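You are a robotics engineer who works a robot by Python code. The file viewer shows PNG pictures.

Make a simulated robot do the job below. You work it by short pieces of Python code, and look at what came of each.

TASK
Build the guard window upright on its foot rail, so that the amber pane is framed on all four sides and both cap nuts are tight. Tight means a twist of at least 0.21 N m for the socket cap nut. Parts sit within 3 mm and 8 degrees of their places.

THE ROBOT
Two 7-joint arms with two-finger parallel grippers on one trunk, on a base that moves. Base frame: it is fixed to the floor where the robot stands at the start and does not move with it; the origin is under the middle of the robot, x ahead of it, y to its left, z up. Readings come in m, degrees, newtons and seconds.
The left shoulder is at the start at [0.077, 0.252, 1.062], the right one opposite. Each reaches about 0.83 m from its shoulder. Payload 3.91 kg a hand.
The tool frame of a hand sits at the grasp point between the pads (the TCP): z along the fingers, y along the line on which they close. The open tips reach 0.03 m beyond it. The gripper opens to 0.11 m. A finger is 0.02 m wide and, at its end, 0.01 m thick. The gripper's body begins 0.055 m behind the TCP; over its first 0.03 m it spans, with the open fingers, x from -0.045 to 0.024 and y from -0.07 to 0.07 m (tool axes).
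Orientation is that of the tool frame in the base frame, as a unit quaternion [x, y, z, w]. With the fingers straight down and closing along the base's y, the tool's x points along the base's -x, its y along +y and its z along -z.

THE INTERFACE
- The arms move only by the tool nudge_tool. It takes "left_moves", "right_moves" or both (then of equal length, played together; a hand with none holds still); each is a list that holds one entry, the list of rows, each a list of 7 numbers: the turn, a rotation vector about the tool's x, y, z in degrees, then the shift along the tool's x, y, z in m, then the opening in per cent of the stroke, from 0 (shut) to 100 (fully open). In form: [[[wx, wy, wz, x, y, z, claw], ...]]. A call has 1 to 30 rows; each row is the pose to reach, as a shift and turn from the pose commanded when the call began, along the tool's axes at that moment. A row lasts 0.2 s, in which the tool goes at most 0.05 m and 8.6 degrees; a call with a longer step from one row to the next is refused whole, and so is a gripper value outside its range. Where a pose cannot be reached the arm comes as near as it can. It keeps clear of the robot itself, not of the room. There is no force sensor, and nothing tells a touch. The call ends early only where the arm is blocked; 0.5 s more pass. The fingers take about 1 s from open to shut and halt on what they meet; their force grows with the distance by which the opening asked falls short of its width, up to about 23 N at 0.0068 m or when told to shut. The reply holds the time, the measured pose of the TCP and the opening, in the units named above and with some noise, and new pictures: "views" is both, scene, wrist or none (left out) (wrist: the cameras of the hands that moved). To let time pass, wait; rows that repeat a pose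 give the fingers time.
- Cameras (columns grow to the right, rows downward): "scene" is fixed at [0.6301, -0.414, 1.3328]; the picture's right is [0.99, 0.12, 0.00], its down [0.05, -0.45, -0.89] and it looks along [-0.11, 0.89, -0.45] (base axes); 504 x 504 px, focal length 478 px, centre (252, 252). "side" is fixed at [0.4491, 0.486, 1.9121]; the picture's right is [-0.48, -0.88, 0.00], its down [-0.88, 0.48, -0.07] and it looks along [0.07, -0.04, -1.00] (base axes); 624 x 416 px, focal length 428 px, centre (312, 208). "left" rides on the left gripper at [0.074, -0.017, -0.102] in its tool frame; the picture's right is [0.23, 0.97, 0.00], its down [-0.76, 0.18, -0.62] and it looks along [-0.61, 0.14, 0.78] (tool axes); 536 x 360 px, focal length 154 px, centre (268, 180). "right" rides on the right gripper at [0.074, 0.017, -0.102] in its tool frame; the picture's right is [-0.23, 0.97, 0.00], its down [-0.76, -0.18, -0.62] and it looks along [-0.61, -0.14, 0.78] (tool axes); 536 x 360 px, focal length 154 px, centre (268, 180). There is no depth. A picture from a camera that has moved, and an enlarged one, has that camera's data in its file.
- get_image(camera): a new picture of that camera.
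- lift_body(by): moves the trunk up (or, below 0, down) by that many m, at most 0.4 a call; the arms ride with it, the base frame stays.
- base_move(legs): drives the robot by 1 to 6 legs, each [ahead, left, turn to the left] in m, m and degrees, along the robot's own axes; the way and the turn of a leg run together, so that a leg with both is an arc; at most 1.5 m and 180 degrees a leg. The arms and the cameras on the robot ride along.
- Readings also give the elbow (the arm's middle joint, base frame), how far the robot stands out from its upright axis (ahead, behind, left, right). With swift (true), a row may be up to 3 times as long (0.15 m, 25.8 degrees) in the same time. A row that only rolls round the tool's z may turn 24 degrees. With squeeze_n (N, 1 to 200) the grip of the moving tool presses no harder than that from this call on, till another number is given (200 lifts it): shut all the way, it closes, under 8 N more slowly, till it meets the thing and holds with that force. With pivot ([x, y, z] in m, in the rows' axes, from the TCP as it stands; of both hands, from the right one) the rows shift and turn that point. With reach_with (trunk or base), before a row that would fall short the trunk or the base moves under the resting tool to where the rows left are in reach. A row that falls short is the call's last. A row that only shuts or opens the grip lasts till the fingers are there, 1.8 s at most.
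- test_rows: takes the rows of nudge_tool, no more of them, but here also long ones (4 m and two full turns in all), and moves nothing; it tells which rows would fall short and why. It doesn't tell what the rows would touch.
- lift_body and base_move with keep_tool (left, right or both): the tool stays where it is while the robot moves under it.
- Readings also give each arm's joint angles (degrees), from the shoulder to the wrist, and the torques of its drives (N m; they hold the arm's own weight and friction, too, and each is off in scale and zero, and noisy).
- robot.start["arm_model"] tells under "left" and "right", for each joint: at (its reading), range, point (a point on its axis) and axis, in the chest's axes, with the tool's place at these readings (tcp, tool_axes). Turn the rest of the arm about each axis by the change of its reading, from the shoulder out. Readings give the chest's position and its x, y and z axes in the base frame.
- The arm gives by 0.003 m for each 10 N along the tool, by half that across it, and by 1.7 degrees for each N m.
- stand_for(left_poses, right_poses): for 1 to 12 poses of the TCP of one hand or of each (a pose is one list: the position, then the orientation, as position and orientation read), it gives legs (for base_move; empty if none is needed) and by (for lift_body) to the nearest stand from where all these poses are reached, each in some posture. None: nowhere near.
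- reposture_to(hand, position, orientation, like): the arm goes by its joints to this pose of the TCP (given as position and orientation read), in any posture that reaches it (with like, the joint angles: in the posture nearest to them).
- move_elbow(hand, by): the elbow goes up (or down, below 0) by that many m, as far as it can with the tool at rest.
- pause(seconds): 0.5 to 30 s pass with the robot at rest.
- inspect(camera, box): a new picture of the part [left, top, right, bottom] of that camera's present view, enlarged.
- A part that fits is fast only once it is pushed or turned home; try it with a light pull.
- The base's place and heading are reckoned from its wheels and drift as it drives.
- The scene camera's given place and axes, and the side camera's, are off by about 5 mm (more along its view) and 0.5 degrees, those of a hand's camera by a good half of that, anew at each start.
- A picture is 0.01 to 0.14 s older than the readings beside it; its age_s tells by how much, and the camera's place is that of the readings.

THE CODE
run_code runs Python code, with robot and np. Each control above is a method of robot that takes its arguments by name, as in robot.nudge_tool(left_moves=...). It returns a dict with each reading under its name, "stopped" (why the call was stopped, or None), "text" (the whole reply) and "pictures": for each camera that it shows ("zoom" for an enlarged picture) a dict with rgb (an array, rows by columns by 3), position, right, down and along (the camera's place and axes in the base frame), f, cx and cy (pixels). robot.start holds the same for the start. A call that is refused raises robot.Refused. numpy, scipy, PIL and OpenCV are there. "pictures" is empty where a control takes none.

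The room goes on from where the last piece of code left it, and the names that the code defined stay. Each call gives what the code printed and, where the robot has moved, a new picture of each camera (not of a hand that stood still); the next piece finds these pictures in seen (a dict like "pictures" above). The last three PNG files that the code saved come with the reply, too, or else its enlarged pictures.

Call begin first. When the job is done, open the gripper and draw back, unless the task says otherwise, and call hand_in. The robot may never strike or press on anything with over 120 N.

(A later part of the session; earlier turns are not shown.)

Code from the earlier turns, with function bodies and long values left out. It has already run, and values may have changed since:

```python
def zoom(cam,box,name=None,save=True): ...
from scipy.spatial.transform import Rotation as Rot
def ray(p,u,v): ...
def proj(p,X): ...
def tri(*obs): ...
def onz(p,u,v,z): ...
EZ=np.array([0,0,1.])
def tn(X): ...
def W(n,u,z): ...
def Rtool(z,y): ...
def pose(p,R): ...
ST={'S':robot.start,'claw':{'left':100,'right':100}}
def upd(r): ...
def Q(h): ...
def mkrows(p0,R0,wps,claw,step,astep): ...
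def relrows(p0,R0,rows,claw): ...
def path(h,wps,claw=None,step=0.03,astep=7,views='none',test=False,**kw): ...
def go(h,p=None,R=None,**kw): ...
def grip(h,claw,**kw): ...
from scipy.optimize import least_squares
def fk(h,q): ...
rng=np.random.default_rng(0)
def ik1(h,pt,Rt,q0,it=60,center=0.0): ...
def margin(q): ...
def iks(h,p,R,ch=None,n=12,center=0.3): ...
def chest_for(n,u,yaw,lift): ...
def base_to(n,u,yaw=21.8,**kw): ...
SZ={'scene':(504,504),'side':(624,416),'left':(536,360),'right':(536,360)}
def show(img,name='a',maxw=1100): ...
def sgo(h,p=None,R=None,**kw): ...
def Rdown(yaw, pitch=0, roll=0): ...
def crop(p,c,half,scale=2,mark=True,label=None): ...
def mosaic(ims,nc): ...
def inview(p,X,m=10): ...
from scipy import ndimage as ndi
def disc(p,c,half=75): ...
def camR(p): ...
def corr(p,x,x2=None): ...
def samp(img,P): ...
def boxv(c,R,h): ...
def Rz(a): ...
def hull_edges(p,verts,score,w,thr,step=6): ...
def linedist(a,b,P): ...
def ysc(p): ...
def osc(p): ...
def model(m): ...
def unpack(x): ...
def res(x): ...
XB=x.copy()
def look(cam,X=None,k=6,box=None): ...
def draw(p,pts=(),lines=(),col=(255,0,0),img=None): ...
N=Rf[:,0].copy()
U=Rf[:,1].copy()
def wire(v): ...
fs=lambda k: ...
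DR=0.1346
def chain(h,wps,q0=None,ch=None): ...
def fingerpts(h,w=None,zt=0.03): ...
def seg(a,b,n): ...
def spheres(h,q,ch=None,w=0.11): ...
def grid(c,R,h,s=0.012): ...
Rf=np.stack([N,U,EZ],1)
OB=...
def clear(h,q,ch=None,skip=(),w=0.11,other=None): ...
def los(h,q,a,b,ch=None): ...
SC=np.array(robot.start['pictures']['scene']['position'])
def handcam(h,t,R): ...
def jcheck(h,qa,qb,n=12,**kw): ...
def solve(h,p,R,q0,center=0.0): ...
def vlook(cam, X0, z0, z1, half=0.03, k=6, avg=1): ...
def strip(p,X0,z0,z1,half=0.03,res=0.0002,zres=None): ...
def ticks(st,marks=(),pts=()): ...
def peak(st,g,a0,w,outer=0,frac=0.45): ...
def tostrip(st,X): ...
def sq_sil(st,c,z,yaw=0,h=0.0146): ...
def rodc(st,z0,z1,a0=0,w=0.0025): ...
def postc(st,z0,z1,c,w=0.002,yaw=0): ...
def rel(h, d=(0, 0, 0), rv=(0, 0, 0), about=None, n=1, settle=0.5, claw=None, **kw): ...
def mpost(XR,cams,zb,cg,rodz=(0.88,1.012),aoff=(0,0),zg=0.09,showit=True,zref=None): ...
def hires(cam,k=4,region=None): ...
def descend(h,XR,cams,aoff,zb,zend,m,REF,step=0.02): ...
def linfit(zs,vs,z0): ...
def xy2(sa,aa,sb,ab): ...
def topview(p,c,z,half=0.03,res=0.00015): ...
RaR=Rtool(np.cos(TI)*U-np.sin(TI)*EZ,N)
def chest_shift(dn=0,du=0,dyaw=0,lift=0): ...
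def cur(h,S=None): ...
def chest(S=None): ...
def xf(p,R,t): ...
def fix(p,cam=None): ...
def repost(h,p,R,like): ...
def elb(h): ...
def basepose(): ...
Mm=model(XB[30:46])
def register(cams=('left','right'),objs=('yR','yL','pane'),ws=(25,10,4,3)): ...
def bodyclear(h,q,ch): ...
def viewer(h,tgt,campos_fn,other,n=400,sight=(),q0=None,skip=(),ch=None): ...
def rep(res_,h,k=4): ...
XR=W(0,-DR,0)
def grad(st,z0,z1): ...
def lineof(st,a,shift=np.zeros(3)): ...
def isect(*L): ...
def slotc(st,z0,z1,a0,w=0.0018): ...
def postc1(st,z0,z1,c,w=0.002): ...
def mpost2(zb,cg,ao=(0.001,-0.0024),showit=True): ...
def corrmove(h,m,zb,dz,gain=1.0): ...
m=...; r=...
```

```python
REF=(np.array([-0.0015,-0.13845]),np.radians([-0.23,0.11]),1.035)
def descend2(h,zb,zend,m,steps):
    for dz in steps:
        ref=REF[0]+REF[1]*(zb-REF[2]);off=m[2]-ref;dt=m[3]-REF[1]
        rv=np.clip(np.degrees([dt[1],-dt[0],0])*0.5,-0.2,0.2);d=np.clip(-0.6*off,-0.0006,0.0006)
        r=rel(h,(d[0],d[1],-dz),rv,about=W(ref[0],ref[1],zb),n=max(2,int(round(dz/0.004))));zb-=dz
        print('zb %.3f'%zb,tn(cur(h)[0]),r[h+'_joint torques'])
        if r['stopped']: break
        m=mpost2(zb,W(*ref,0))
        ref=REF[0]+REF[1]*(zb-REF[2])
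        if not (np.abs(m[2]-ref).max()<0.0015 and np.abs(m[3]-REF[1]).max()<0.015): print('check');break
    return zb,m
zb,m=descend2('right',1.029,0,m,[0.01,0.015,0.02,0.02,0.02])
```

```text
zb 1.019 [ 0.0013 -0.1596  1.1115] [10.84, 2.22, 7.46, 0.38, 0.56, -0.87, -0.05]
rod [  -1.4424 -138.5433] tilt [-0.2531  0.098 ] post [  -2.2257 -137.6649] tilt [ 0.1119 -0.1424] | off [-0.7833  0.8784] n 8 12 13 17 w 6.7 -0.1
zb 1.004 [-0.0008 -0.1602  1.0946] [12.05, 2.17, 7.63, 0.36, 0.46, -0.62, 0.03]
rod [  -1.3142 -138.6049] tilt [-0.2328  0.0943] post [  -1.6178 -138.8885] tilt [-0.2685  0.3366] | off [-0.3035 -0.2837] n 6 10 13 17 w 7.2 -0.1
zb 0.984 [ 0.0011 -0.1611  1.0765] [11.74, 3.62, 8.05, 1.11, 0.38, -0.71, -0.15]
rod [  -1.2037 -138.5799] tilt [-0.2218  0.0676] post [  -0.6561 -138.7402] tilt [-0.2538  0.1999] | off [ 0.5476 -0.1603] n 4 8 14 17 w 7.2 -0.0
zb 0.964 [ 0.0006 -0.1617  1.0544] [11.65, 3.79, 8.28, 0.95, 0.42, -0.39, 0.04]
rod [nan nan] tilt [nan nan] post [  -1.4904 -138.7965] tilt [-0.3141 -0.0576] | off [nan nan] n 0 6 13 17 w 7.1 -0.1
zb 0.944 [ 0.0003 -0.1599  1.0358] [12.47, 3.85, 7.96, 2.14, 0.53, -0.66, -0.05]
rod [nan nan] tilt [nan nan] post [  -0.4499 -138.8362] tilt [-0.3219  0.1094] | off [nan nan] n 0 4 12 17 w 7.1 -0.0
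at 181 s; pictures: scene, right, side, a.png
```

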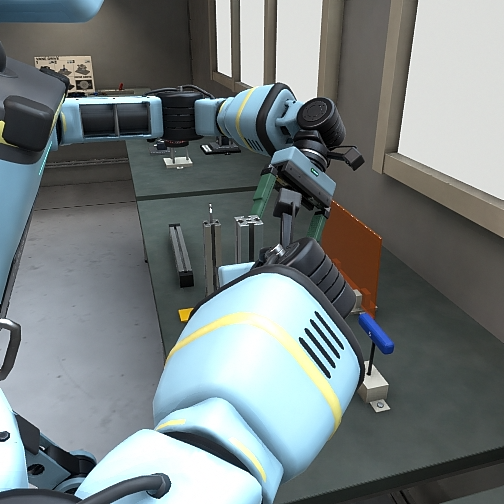

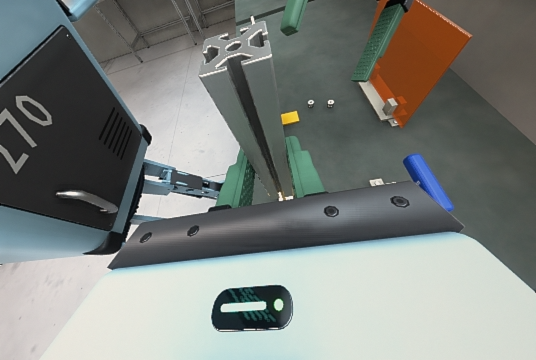

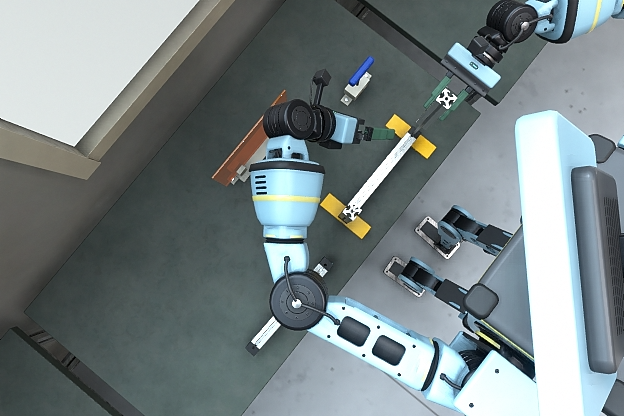

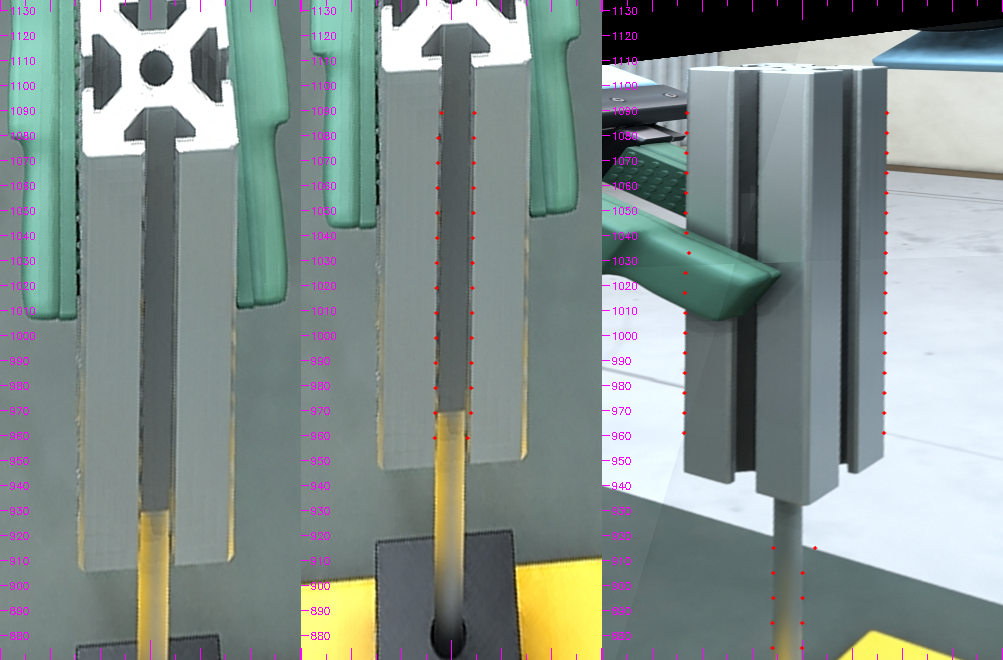

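```python
zb,m=descend2('right',zb,0,m,[0.02,0.02,0.02,0.02,0.02])
print(Q('right'),elb('right'),clear('right',Q('right'),skip=('rods','rail'),w=0.03))
c=look('side',W(0,-DR,zb+0.158),8);d_=look('left',W(0,-DR,0.84),8)
show(topview(c,W(0,-DR,0),zb+0.16),'b');show(d_,'c')
```

```text
zb 0.924 [ 0.0015 -0.1601  1.0156] [11.69, 3.99, 7.31, 2.57, 0.65, -0.47, -0.04]
rod [nan nan] tilt [nan nan] post [  -0.302  -138.7824] tilt [-0.4575  0.0761] | off [nan nan] n 0 3 12 17 w 7.1 -0.1
zb 0.904 [ 0.0002 -0.1594  0.9949] [11.74, 4.3, 7.51, 2.88, 0.63, -0.52, -0.07]
rod [nan nan] tilt [nan nan] post [  -0.9471 -138.1266] tilt [-0.4051  0.1836] | off [nan nan] n 0 0 13 17 w 7.1 -0.1
zb 0.884 [-0.0002 -0.1604  0.9767] [11.42, 4.57, 7.18, 4.1, 0.94, -0.01, 0.11]
rod [nan nan] tilt [nan nan] post [  -1.3436 -138.8623] tilt [-0.27    0.0438] | off [nan nan] n 0 0 11 17 w 7.1 -0.1
zb 0.864 [ 0.0019 -0.1603  0.9563] [12.15, 4.88, 7.36, 2.88, 0.59, -0.41, -0.05]
rod [nan nan] tilt [nan nan] post [  -1.2441 -138.976 ] tilt [-0.031   0.0433] | off [nan nan] n 0 0 14 16 w 7.1 -0.1
zb 0.844 [-0.0003 -0.1609  0.936 ] [11.5, 4.64, 8.01, 3.99, 0.61, -0.26, -0.01]
numpy/_core/fromnumeric.py:3860: RuntimeWarning: Mean of empty slice.
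  return _methods._mean(a, axis=axis, dtype=dtype,
numpy/_core/_methods.py:136: RuntimeWarning: invalid value encountered in divide
  ret = um.true_divide(
rod [nan nan] tilt [nan nan] post [  -1.0729 -138.6768] tilt [-0.0769  0.0196] | off [nan nan] n 0 0 13 15 w 7.1 -0.1
[ 75.5  67.  -74.7 119.2 -50.7  38.  -73. ] [-0.1998 -0.5578  1.0817] (np.float64(0.10086098556314962), 'key')
at 191 s; pictures: scene, right, side, a.png, b.png, c.png
```

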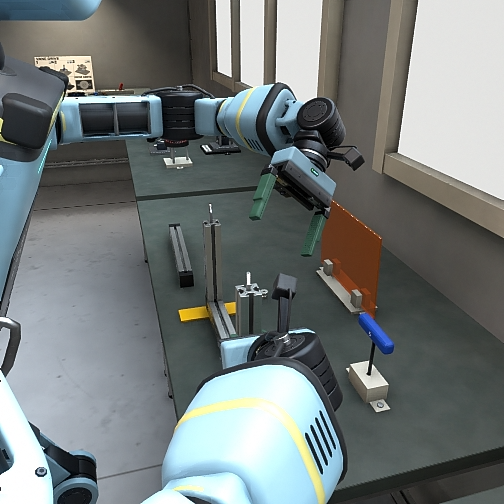

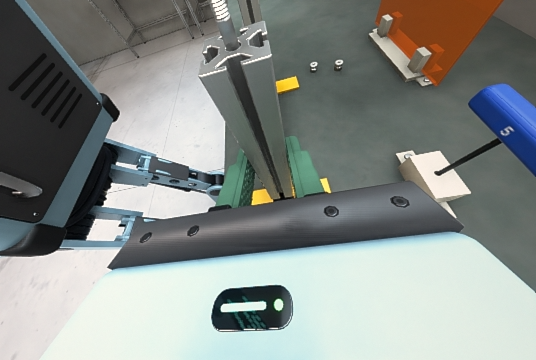

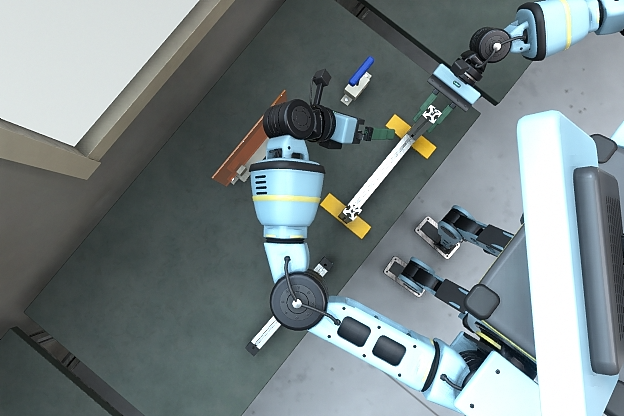

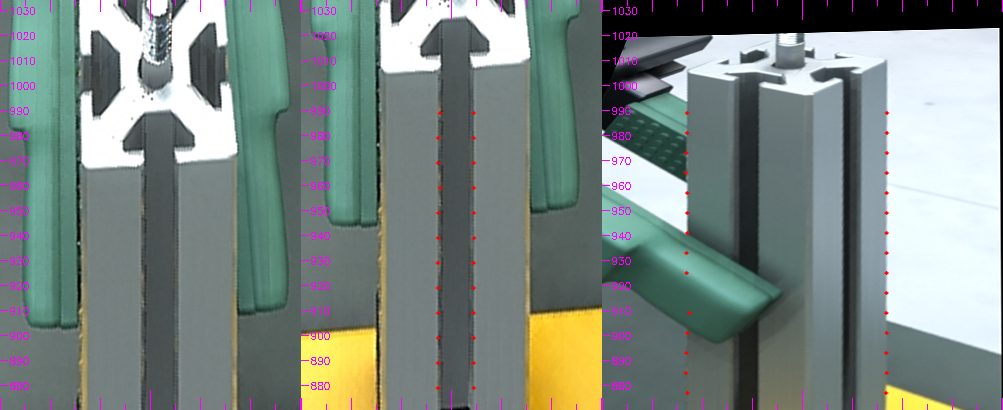

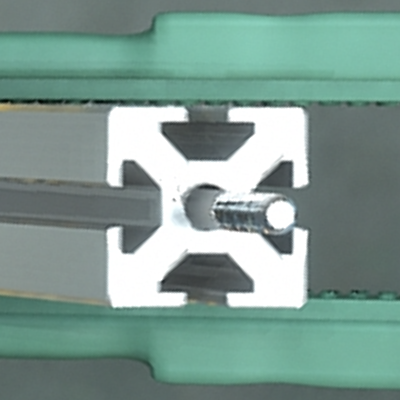

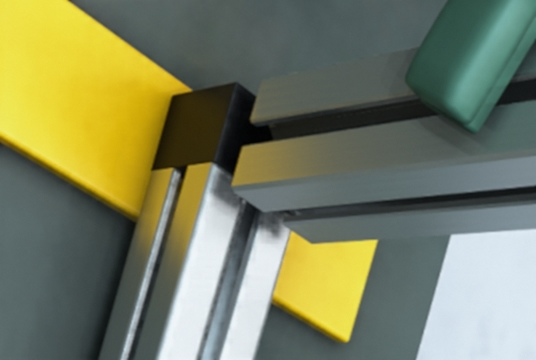

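```python
r=rel('right',(0.0003,0,-0.009),n=4);print(tn(cur('right')[0]),r['right_joint torques'])
a=look('left',W(0,-DR,0.84),8)
print(grip('right',31));print(grip('right',60))
t,R=cur('right');r=sgo('right',t-0.07*U+0.035*EZ,R,step=0.015)
b=look('left',W(0,-DR,0.84),8);show(np.hstack([a['rgb'],b['rgb']]),'a')
c=look('side',W(0,-DR,0.997),8);d=look('side',W(0,DR,0.997),8);show(np.hstack([topview(d,W(0,DR,0),0.996),topview(c,W(0,-DR,0),0.996)]),'b')
```

```text
[ 0.0009 -0.1606  0.926 ] [12.43, 5.82, 6.99, 4.12, 0.57, -0.31, 0.05]
0.0339
0.066
right err [-0.0013 -0.0012  0.0016] [-0.1051 -0.0461 -0.1144]
at 196 s; pictures: scene, right, side, a.png, b.png
```

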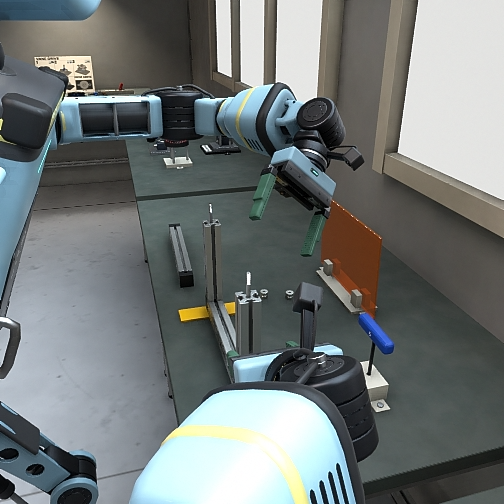

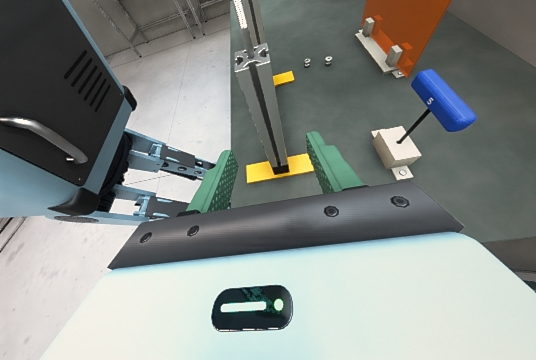

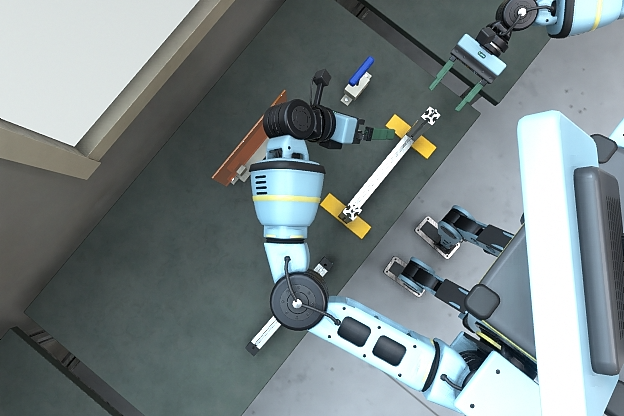

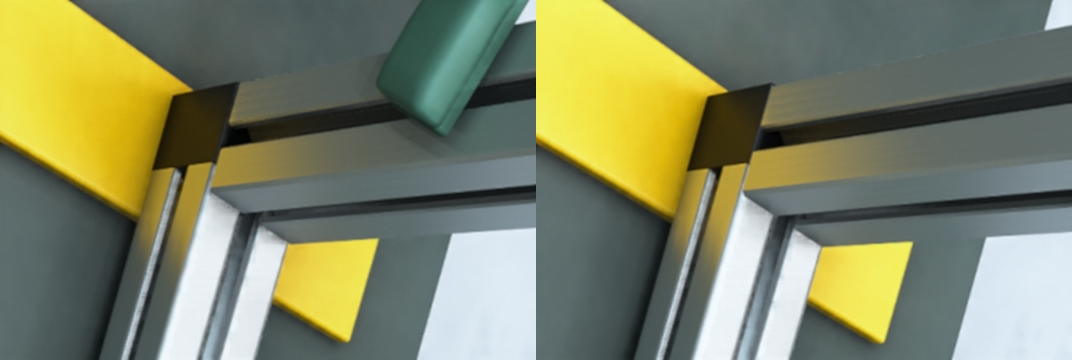

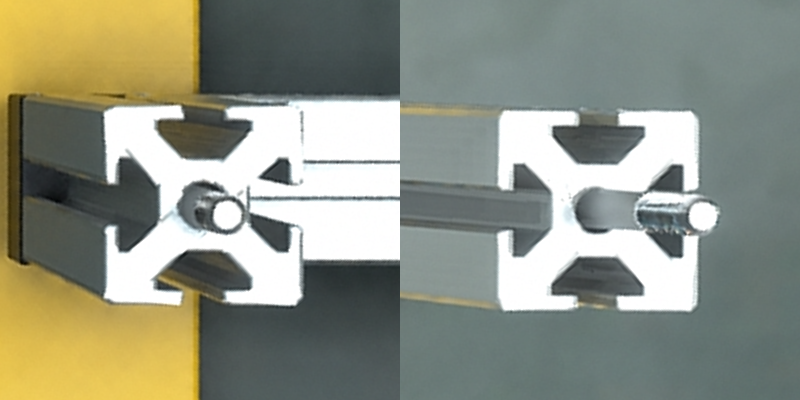

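```python
OB['postRs']=grid(W(0,-DR,0.917),Rf,[.015,.015,.08])
px,py,pps,hw,z1,z0,th,lean=XB[38:46];Rp=Rz(pps)
ptop=np.array([px,py,(z0+z1)/2])+Rp@Rot.from_rotvec([0,lean,0]).as_matrix()@np.array([0,0,(z1-z0)/2]);print(tn(ptop))
TP=np.radians(15)
RgP=Rtool(-np.cos(TP)*EZ-np.sin(TP)*Rp[:,1],-Rp[:,0]);RaP=Rtool(-np.cos(TP)*EZ-np.sin(TP)*U,-N)
gP=ptop-0.005*EZ-0.01*RgP[:,2]*0+0.004*Rp[:,1]
for dn in(0.04,0.06):
    ch=chest_shift(dn,0.0);print(dn)
    q=chain('left',[(W(0.2,0.1,1.12),RgP),(gP+0.08*EZ,RgP),(gP,RgP),(gP+0.08*EZ,RgP),(W(0.12,0,1.21),RaP),(W(0,0,1.21),RaP),(W(0,0,1.0),RaP)],ch=ch)
ch=chest_shift(0.05);Cs=[];rs=[]
for z in(1.2,1.1,1.0):
    q,e=ik1('left',ch[1].T@(W(0,0,z)-ch[0]),ch[1].T@RaP,q);c_,r_=spheres('left',q,ch,0.0);Cs.append(c_);rs.append(r_)
pv_=grid(W(0,0,1.1),Rf,[0.002,0.13,0.12],0.03)
oth=(np.vstack(Cs+[pv_]),np.concatenate(rs+[[0.02]*len(pv_)]))
sight=[(SC,W(0,s*DR,z)) for z in(0.97,1.05,1.15) for s in(-1,1)]
RA=viewer('right',W(0,-0.08,1.02),lambda:W(rng.uniform(0.13,0.24),rng.uniform(-0.3,-0.05),rng.uniform(1.0,1.15)),oth,sight=sight,ch=ch,q0=np.array([70,20,-50,80,-30,80,-30.]));rep(RA,'right')
RB=viewer('right',W(0,-0.1,1.02),lambda:W(-rng.uniform(0.11,0.24),rng.uniform(-0.33,-0.15),rng.uniform(0.85,1.1)),oth,sight=sight,ch=ch,q0=np.array([10,30,-30,130,-30,40,-30.]));rep(RB,'right')
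```

```text
[0.2816 0.1452 0.9829]
0.04
[130.  27. -93.  80. 113. -85. 143.] minmargin 15 err 0.0000 elb [-0.01  0.37  1.26] wr [0.2  0.15 1.3 ]
[122.  22. -95.  56. 110. -85. 124.] minmargin 30 err 0.0000 elb [0.01 0.34 1.22] wr [0.28 0.2  1.24]
[115.  22. -96.  58. 107. -78. 123.] minmargin 32 err 0.0000 elb [0.01 0.35 1.18] wr [0.28 0.2  1.16]
[122.  22. -94.  56. 109. -85. 124.] minmargin 30 err 0.0000 elb [0.01 0.34 1.22] wr [0.28 0.2  1.24]
[141.  17. -89.  84. 121. -87. 158.] minmargin 14 err 0.0000 elb [-0.02  0.32  1.32] wr [0.12 0.05 1.39]
[153.  23. -94. 108. 131. -75. 172.] minmargin 0 err 0.0003 elb [-0.06  0.35  1.37] wr [0.   0.05 1.39]
[ 156.   10. -130.  122.  123.  -32.  172.] minmargin 0 err 0.0000 elb [-0.05  0.28  1.38] wr [0.   0.05 1.18]
0.06
[130.  29. -93.  85. 113. -84. 146.] minmargin 15 err 0.0000 elb [0.   0.38 1.26] wr [0.2  0.15 1.3 ]
[123.  26. -95.  65. 110. -84. 128.] minmargin 30 err 0.0000 elb [0.02 0.36 1.22] wr [0.28 0.2  1.24]
[116.  26. -97.  66. 106. -76. 128.] minmargin 34 err 0.0000 elb [0.02 0.37 1.18] wr [0.28 0.2  1.16]
[122.  26. -94.  65. 109. -84. 128.] minmargin 31 err 0.0000 elb [0.02 0.36 1.22] wr [0.28 0.2  1.24]
[142.  19. -90.  88. 122. -86. 161.] minmargin 11 err 0.0000 elb [-0.    0.32  1.33] wr [0.12 0.05 1.39]
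[158.  24. -97. 112. 134. -72. 172.] minmargin 0 err 0.0017 elb [-0.06  0.35  1.39] wr [0.   0.05 1.39]
[ 161.    6. -133.  126.  127.  -26.  171.] minmargin 0 err 0.0003 elb [-0.05  0.26  1.4 ] wr [0.   0.05 1.18]
[0.063 0.076] arm 0.033 [ 71.  44. -37.  88. -45.  83. -99.] [ 0.15 -0.19  1.05] z [-0.26  0.94 -0.2 ] x [-0.49  0.05  0.87] cam [ 0.15 -0.27  1.14]
[0.059 0.092] key 0.029 [ 75.  47. -55.  74.  -3.  92.  29.] [ 0.15 -0.24  1.08] z [-0.35  0.86  0.38] x [ 0.73  0.5  -0.47] cam [ 0.23 -0.29  1.  ]
[0.058 0.063] key 0.028 [ 78.  56. -50.  98. -53.  78. -53.] [ 0.13 -0.22  1.03] z [-0.18  0.84 -0.51] x [0.15 0.54 0.83] cam [ 0.17 -0.26  1.13]
[0.057 0.057] arm 0.029 [ 79.  58. -57.  98. -13.  64.  44.] [ 0.13 -0.19  1.12] z [-0.17  0.98  0.1 ] x [ 0.74  0.19 -0.65] cam [ 0.19 -0.27  1.05]
[0.074 0.121] postRs 0.133 [-33.  23.  -6. 118.  -6.  82. -80.] [-0.19 -0.23  0.93] z [0.49 0.44 0.75] x [ 0.57 -0.82  0.11] cam [-0.19 -0.33  0.86]
[0.072 0.111] postRs 0.102 [-35.  21.  -3. 128.  -1.  77. -74.] [-0.18 -0.25  0.99] z [0.48 0.33 0.81] x [ 0.56 -0.83  0.  ] cam [-0.17 -0.33  0.91]
[0.067 0.116] postRs 0.132 [-40.  26.  -5. 127.  -1.  65. -57.] [-0.17 -0.23  0.95] z [0.68 0.43 0.6 ] x [ 0.69 -0.64 -0.32] cam [-0.18 -0.31  0.86]
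[0.061 0.061] table 0.037 [-44.  65.  19. 134.  16.  35.  75.] [-0.05 -0.28  0.96] z [0.6  0.79 0.11] x [-0.55  0.52 -0.66] cam [-0.15 -0.31  0.92]
at 196 s; pictures: none, as the robot has not moved
```

```python
TP=np.radians(8)
RgP=Rtool(-np.cos(TP)*EZ-np.sin(TP)*Rp[:,1],Rp[:,0]);RaP=Rtool(-np.cos(TP)*EZ-np.sin(TP)*U,N)
gP=ptop-0.004*EZ+0.002*Rp[:,1]
VR=(RA[0][5],RA[0][6])
wps=[(W(0.12,0.08,1.13),Rtool(-EZ-0.14*U,-N)),(W(0.14,0.14,1.13),Rtool(-EZ-0.14*U,U)),(W(0.16,0.15,1.12),RgP)]
q=chain('left',wps);t=path('left',wps,test=True);print(t)
if 'short' not in t: r=path('left',wps,claw=30);print(Q('left'))
wps=[(W(0.02,-0.25,1.08),RaR),(VR[0]-0.05*N+0.02*EZ-0.02*U,VR[1])]
q=chain('right',wps);t=path('right',wps,test=True);print(t,clear('right',q))
if 'short' not in t: r=path('right',wps,claw=100,step=0.025);print(Q('right'),elb('right'))
r=upd(robot.base_move(legs=[[0.05,0,0]]));r=upd(robot.pause(seconds=1.0))
register()
```

```text
[135.  25. -96.  87. 114. -87. 151.] minmargin 14 err 0.0000 elb [-0.05  0.36  1.29] wr [0.12 0.11 1.32]
[131.  31. -91.  85. 109. -93.  54.] minmargin 22 err 0.0000 elb [-0.06  0.39  1.26] wr [0.14 0.17 1.32]
[129.  30. -91.  80. 107. -93. -39.] minmargin 22 err 0.0000 elb [-0.06  0.39  1.25] wr [0.16 0.18 1.31]
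left hand would fall short: row 15, 16 (row 15: joint 5, 7 at its end (1 is at the shoulder); short by 0.001 m and 135.0 degrees; another posture of the arm reaches the last pose; with reach_with the robot looks for a place from which the rows are in reach)
[ 85.  79. -60. 116. -36.  59. -68.] minmargin 26 err 0.0000 elb [-0.24 -0.58  1.14] wr [ 0.02 -0.42  1.16]
[  84.   53.  -57.   87.  -31.   79. -107.] minmargin 33 err 0.0000 elb [-0.13 -0.51  1.08] wr [ 0.15 -0.39  1.11]
every row is in reach (np.float64(0.06712891792040054), 'postRs')
[  84.    53.2  -57.1   87.4  -31.2   78.4 -107. ] [-0.1322 -0.5094  1.0817]
shift [-2.1867  1.2576] -0.12756991099798956 n 187 med 1.4337279000209981
a scale 0.5384615384615384
(array([-0.3463, -0.0075]), np.float64(22.899256274191234))
at 201 s; pictures: scene, right, left, side, a.png
```

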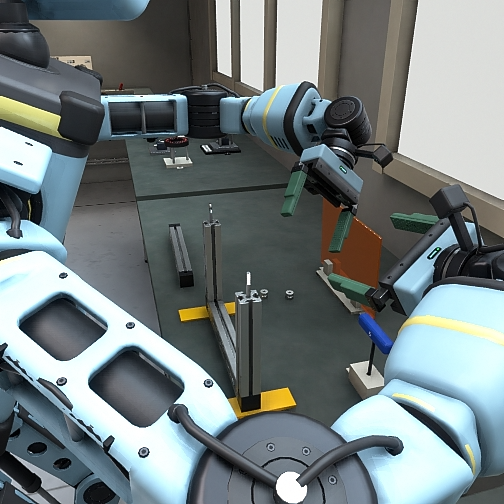

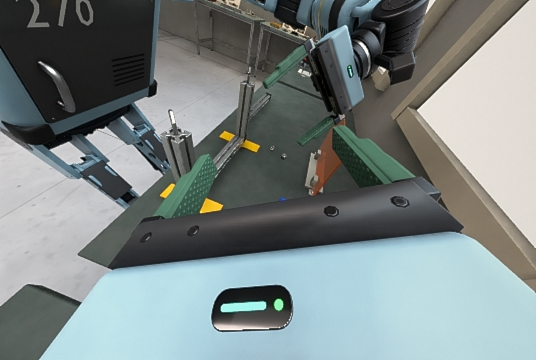

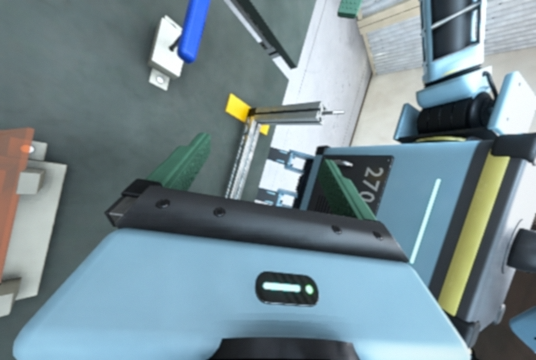

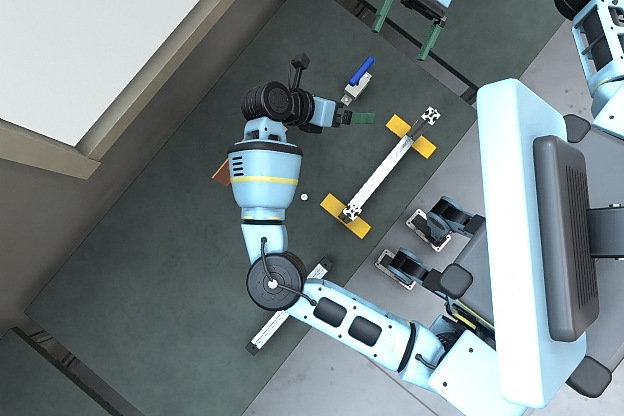

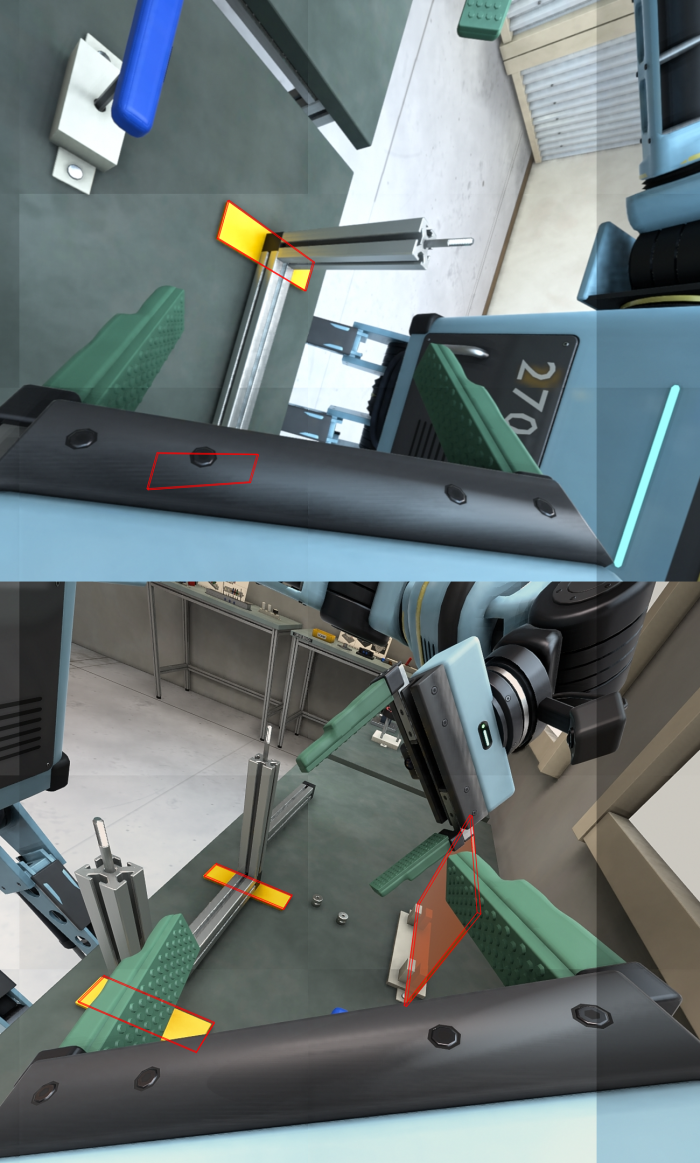

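```python
def relrows(p0,R0,rows,claw):
    out=[];prev=np.zeros(3)
    for p,R in rows:
        v=np.degrees(Rot.from_matrix(R0.T@R).as_rotvec());a=np.linalg.norm(v)
        if a>1e-6: v=min([v,v*(a-360)/a,v*(a+360)/a],key=lambda w:np.linalg.norm(w-prev))
        prev=v;out.append([float(b) for b in np.r_[v,R0.T@(p-p0),claw]])
    return out
print(clear('left',Q('left')),tn(cur('left')[0]))
wps=[(W(0.14,0.02,1.10),cur('left')[1]),(W(0.15,0.09,1.13),Rtool(-EZ-0.14*U,-N)),(W(0.17,0.14,1.13),Rtool(-EZ-0.14*U,U)),(W(0.2,0.15,1.12),RgP)]
q=chain('left',wps);t=path('left',wps,test=True);print(t)
if 'short' not in t:
    r=path('left',wps[:3],claw=30);r=path('left',wps[3:]);print(Q('left'))
    r=upd(robot.pause(seconds=0.5));register(ws=(10,4,3))
```

```text
(np.float64(0.06502529843653182), 'pane') [ 0.1466 -0.0076  1.0446]
[116.  22. -86.  75. 140. -86. 161.] minmargin 11 err 0.0000 elb [0.02 0.35 1.19] wr [0.23 0.13 1.22]
[137.  28. -98.  92. 115. -85. 153.] minmargin 13 err 0.0000 elb [-0.02  0.38  1.29] wr [0.15 0.12 1.32]
[131.  33. -91.  90. 109. -92.  58.] minmargin 23 err 0.0000 elb [-0.02  0.4   1.26] wr [0.17 0.17 1.32]
[129.  31. -90.  83. 107. -93. -37.] minmargin 22 err 0.0000 elb [-0.01  0.4   1.25] wr [0.2  0.18 1.31]
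every row is in reach
[ 120.    30.5  -76.8   83.1   99.3 -100.8  -35.1]
shift [0.6461 1.7007] 0.10416105444515716 n 318 med 0.33291884777735264
a scale 0.5384615384615384
(array([-0.3451, -0.0068]), np.float64(23.00341732863639))
at 209 s; pictures: scene, left, side, a.png
```

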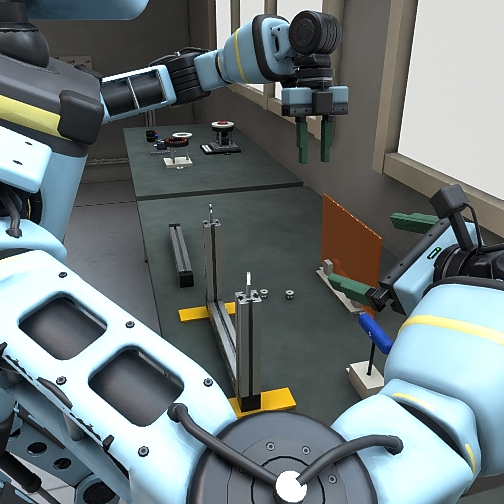

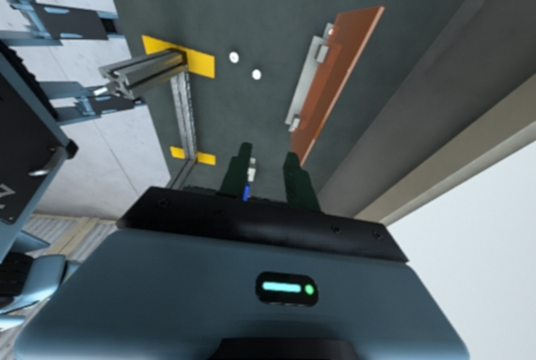

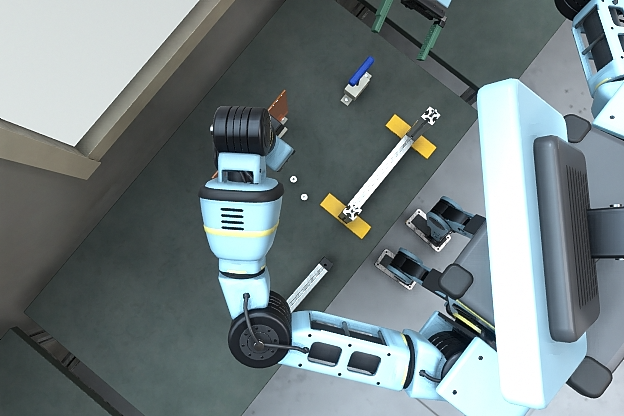

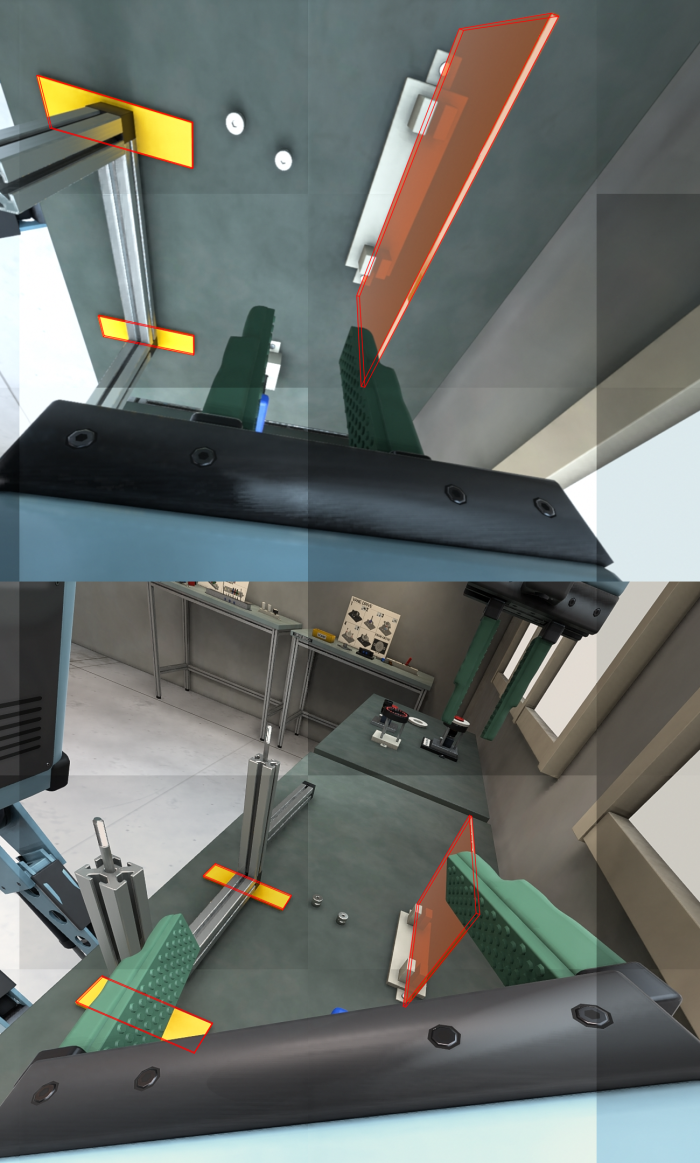

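```python
Rl=Rot.from_rotvec(Rp[:,1]*lean).as_matrix();RgPl=Rl@RgP;up=Rl@EZ
gP=ptop-0.004*up+0.002*Rp[:,1]
r=sgo('left',gP+0.06*up,RgPl,step=0.02);r=upd(robot.pause(seconds=0.5))
p=look('scene',gP,5);show(draw(p,fingerpts('left'),wire(Mm['pane'])),'a')
r=sgo('left',gP,RgPl,step=0.012);r=upd(robot.pause(seconds=0.5));print(tn(cur('left')[0]),tn(gP))
p=look('scene',gP,5);show(draw(p,fingerpts('left'),wire(Mm['pane'])),'b')
p=look('left',box=[134,20,402,200]);show(draw(p,fingerpts('left'),wire(Mm['pane'])),'c')
```

```text
[0.2806 0.1464 0.9796] [0.2817 0.1472 0.9789]
at 213 s; pictures: scene, left, side, a.png, b.png, c.png
```

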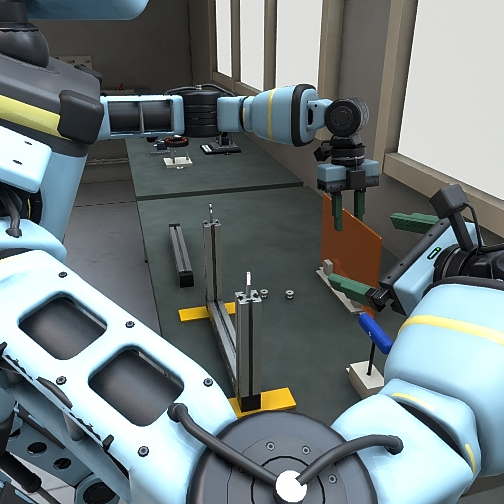

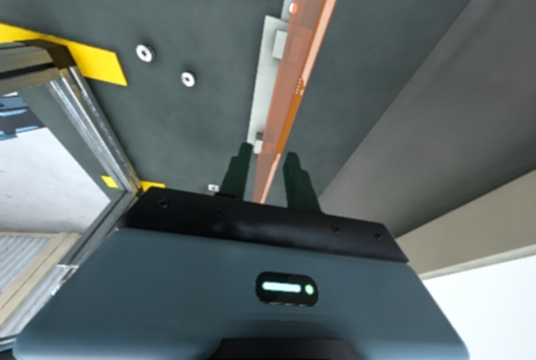

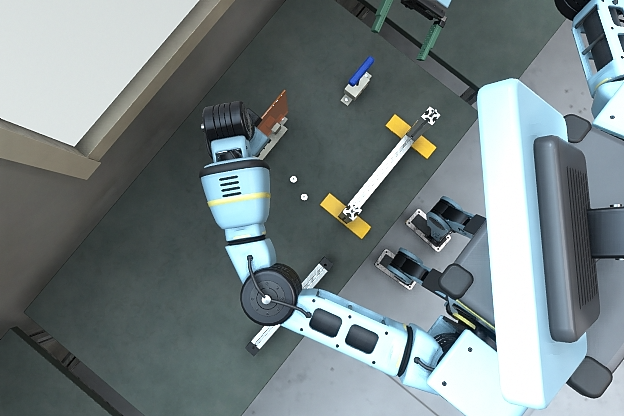

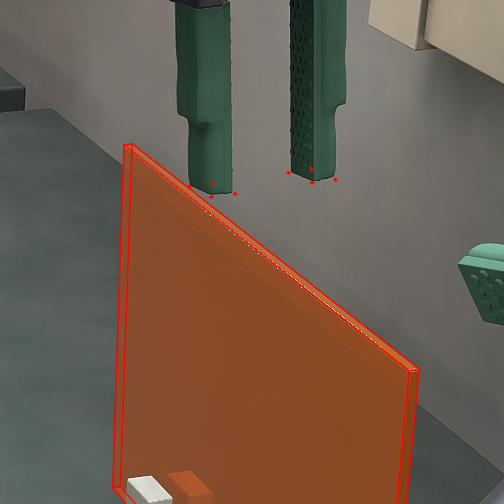

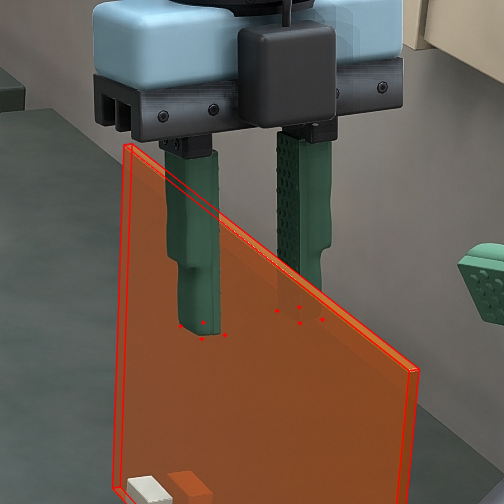

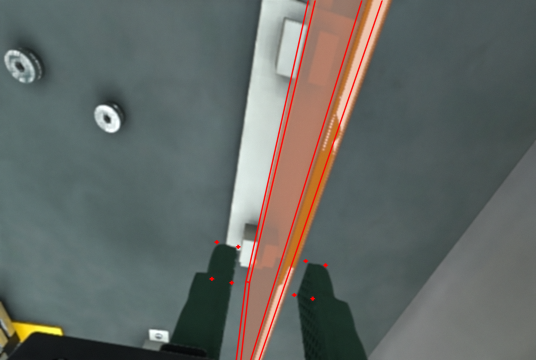

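```python
r=rel('left',(0.002,0,0))
r=upd(robot.nudge_tool(left_moves=[[[0,0,0,0,0,0,c] for c in(22,15,11,8,8)]],views='none'))
print(grip('left',0));r=upd(robot.pause(seconds=0.5));T0=cur('left');print(ST['S']['left_joint torques'])
r=sgo('left',T0[0]+0.05*up,T0[1],step=0.008);print(r['left_gripper_width'],r['left_joint torques'])
r=sgo('left',T0[0]+0.10*EZ-0.01*N,RgP,step=0.015);r=upd(robot.pause(seconds=0.5))
PH=(Mm['pane']-T0[0])@T0[1]
def held(): t,R=cur('left');return PH@R.T+t
p=look('scene',held().mean(0),2.5);show(draw(p,[],wire(held())),'a')
p=look('right',held().mean(0),3);show(draw(p,[],wire(held())),'b')
```

```text
0.0046
[24.16, -0.44, 7.45, 1.18, -0.17, 0.24, -0.03]
left err [-0.0002 -0.0023 -0.0006] [ 0.1264 -0.2221  0.0182]
0.0046 [25.26, -0.35, 8.28, 0.99, 0.09, 0.17, -0.01]
left err [-0.0007  0.0022  0.0011] [-0.1012 -0.055   0.2467]
at 222 s; pictures: scene, left, side, a.png, b.png
```

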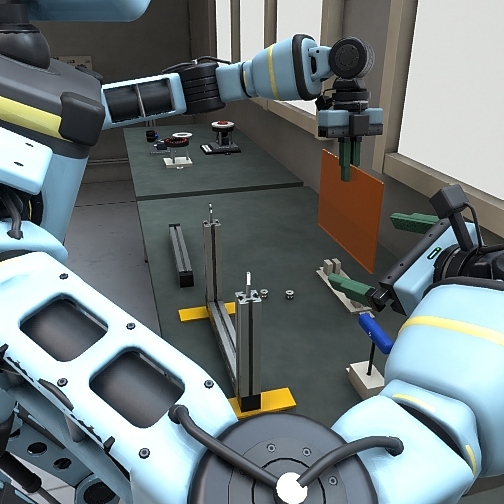

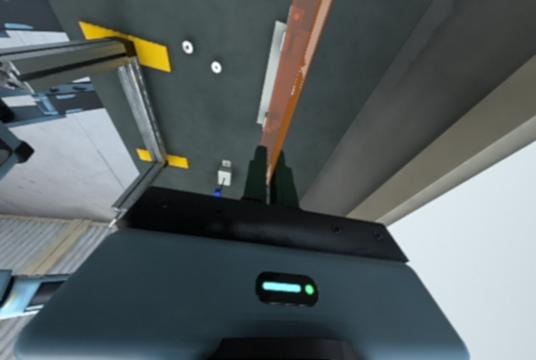

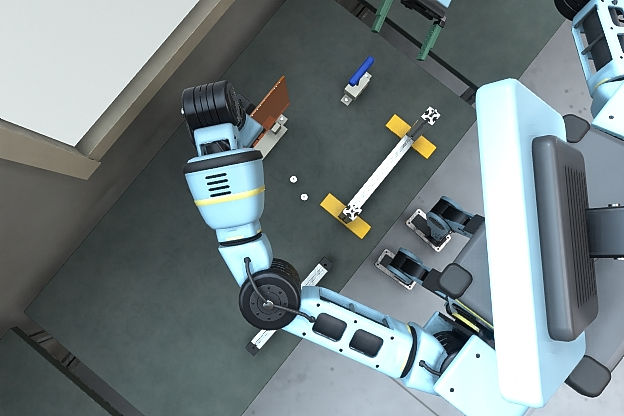

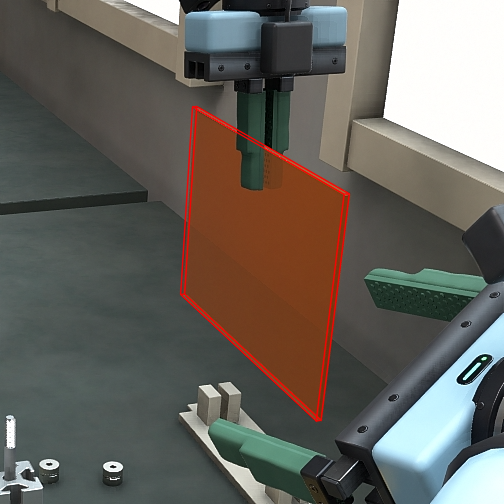

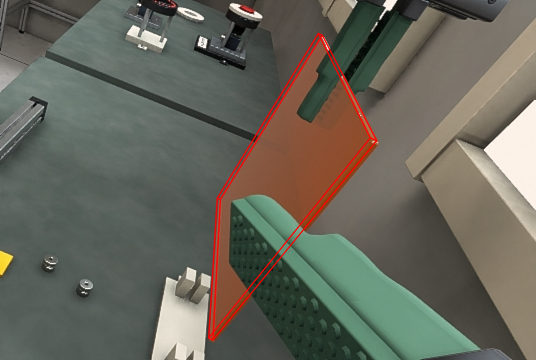

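```python
pc_=PH.mean(0);offP=RaP@pc_;print(Rf.T@offP)
def tP(n,u,zb): return W(n,u,zb+0.0864)-offP
wps=[(tP(0.22,0.14,1.048),RaP),(tP(0.05,0.05,1.048),RaP),(tP(0,0,1.048),RaP)]
chain('left',wps);t=path('left',wps,test=True);print(t)
if 'short' not in t: r=path('left',wps,step=0.02);r=upd(robot.pause(seconds=0.5));print(Q('left'),elb('left'))
def fitbox(P,v0,it=(10,5,3),thr=25,free=(1,1,1,1,1,1),dims=False):
    SCO=[osc(p) for p in P];c=v0.mean(0);x=np.zeros(6)
    def T(x): return (v0-c)@Rot.from_rotvec(Rf@x[3:6]).as_matrix().T+c+Rf@x[:3]
    for w in it:
        E=[hull_edges(p,T(x),s,w*p['f']/900,thr) for p,s in zip(P,SCO)]
        def res(x):
            r=[x/np.where(free,0.01,1e-5)]
            for p,ed in zip(P,E):
                q=proj(p,T(x));r+=[linedist(q[a],q[b],pp) for a,b,pp in ed]
            return np.concatenate(r)
        s=least_squares(res,x,x_scale=0.01,loss='soft_l1');x=s.x
    print('fit',x[:3]*1000,np.degrees(x[3:]),'n',[sum(len(e[2]) for e in ed) for ed in E],'med',np.median(np.abs(s.fun)))
    return T(x),E
def boxlook(cam,v,k=5):
    p=fix(robot.get_image(camera=cam)['pictures'][cam],cam);q=proj(p,v);w,h=SZ[cam]
    l,t=np.maximum(q.min(0)-5,0);r_,b=np.minimum(q.max(0)+5,[w,h]);tw,th=w/k,h/k
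    nx,ny=np.ceil((r_-l)/tw),np.ceil((b-t)/th);l=np.floor((l+r_)/2-nx*tw/2);t=np.floor((t+b)/2-ny*th/2)
    return fix(hires(cam,k,(l,t,l+nx*tw,t+ny*th)))
fr=np.vstack([held(),W(0,-DR,0.98),W(0,DR,0.98)])
P=[boxlook(c,fr,4) for c in('scene','right','side')]
v,E=fitbox(P,held())
for p,nm in zip(P,'abc'): show(draw(p,[],wire(v)),nm,800)
print(np.array([tn(a) for a in v])*1000)
```

```text
[-0.0015 -0.0028 -0.0821]
[ 134.   22.  -84.   65.  109. -105.  -43.] minmargin 10 err 0.0000 elb [-0.    0.35  1.29] wr [0.22 0.17 1.4 ]
[143.  26. -84. 102. 122. -94. -10.] minmargin 12 err 0.0000 elb [-0.03  0.37  1.33] wr [0.05 0.08 1.4 ]
[144.  19. -82. 106. 124. -91.   0.] minmargin 22 err 0.0000 elb [-0.02  0.33  1.34] wr [0.   0.03 1.4 ]
every row is in reach
left err [ 0.0007 -0.001   0.0024] [-0.0708  0.3    -0.0251]
[140.5  18.2 -77.3 105.1 121.3 -94.2   2.2] [-0.0119  0.3269  1.3289]
fit [ 1.7981  1.321  -1.8036] [-0.0614 -0.0291 -0.1847] n [90, 42, 12] med 0.6131514561229514
b scale 0.746268656716418
[[  -0.7078 -125.485  1048.7272]
 [   0.0526 -125.3063 1221.5198]
 [  -0.2926  126.21   1048.4652]
 [   0.4678  126.3887 1221.2577]
 [   3.218  -125.4915 1048.7099]
 [   3.9784 -125.3128 1221.5025]
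 [   3.6332  126.2036 1048.4479]
 [   4.3936  126.3822 1221.2405]]
at 227 s; pictures: scene, left, side, a.png, b.png, c.png
```

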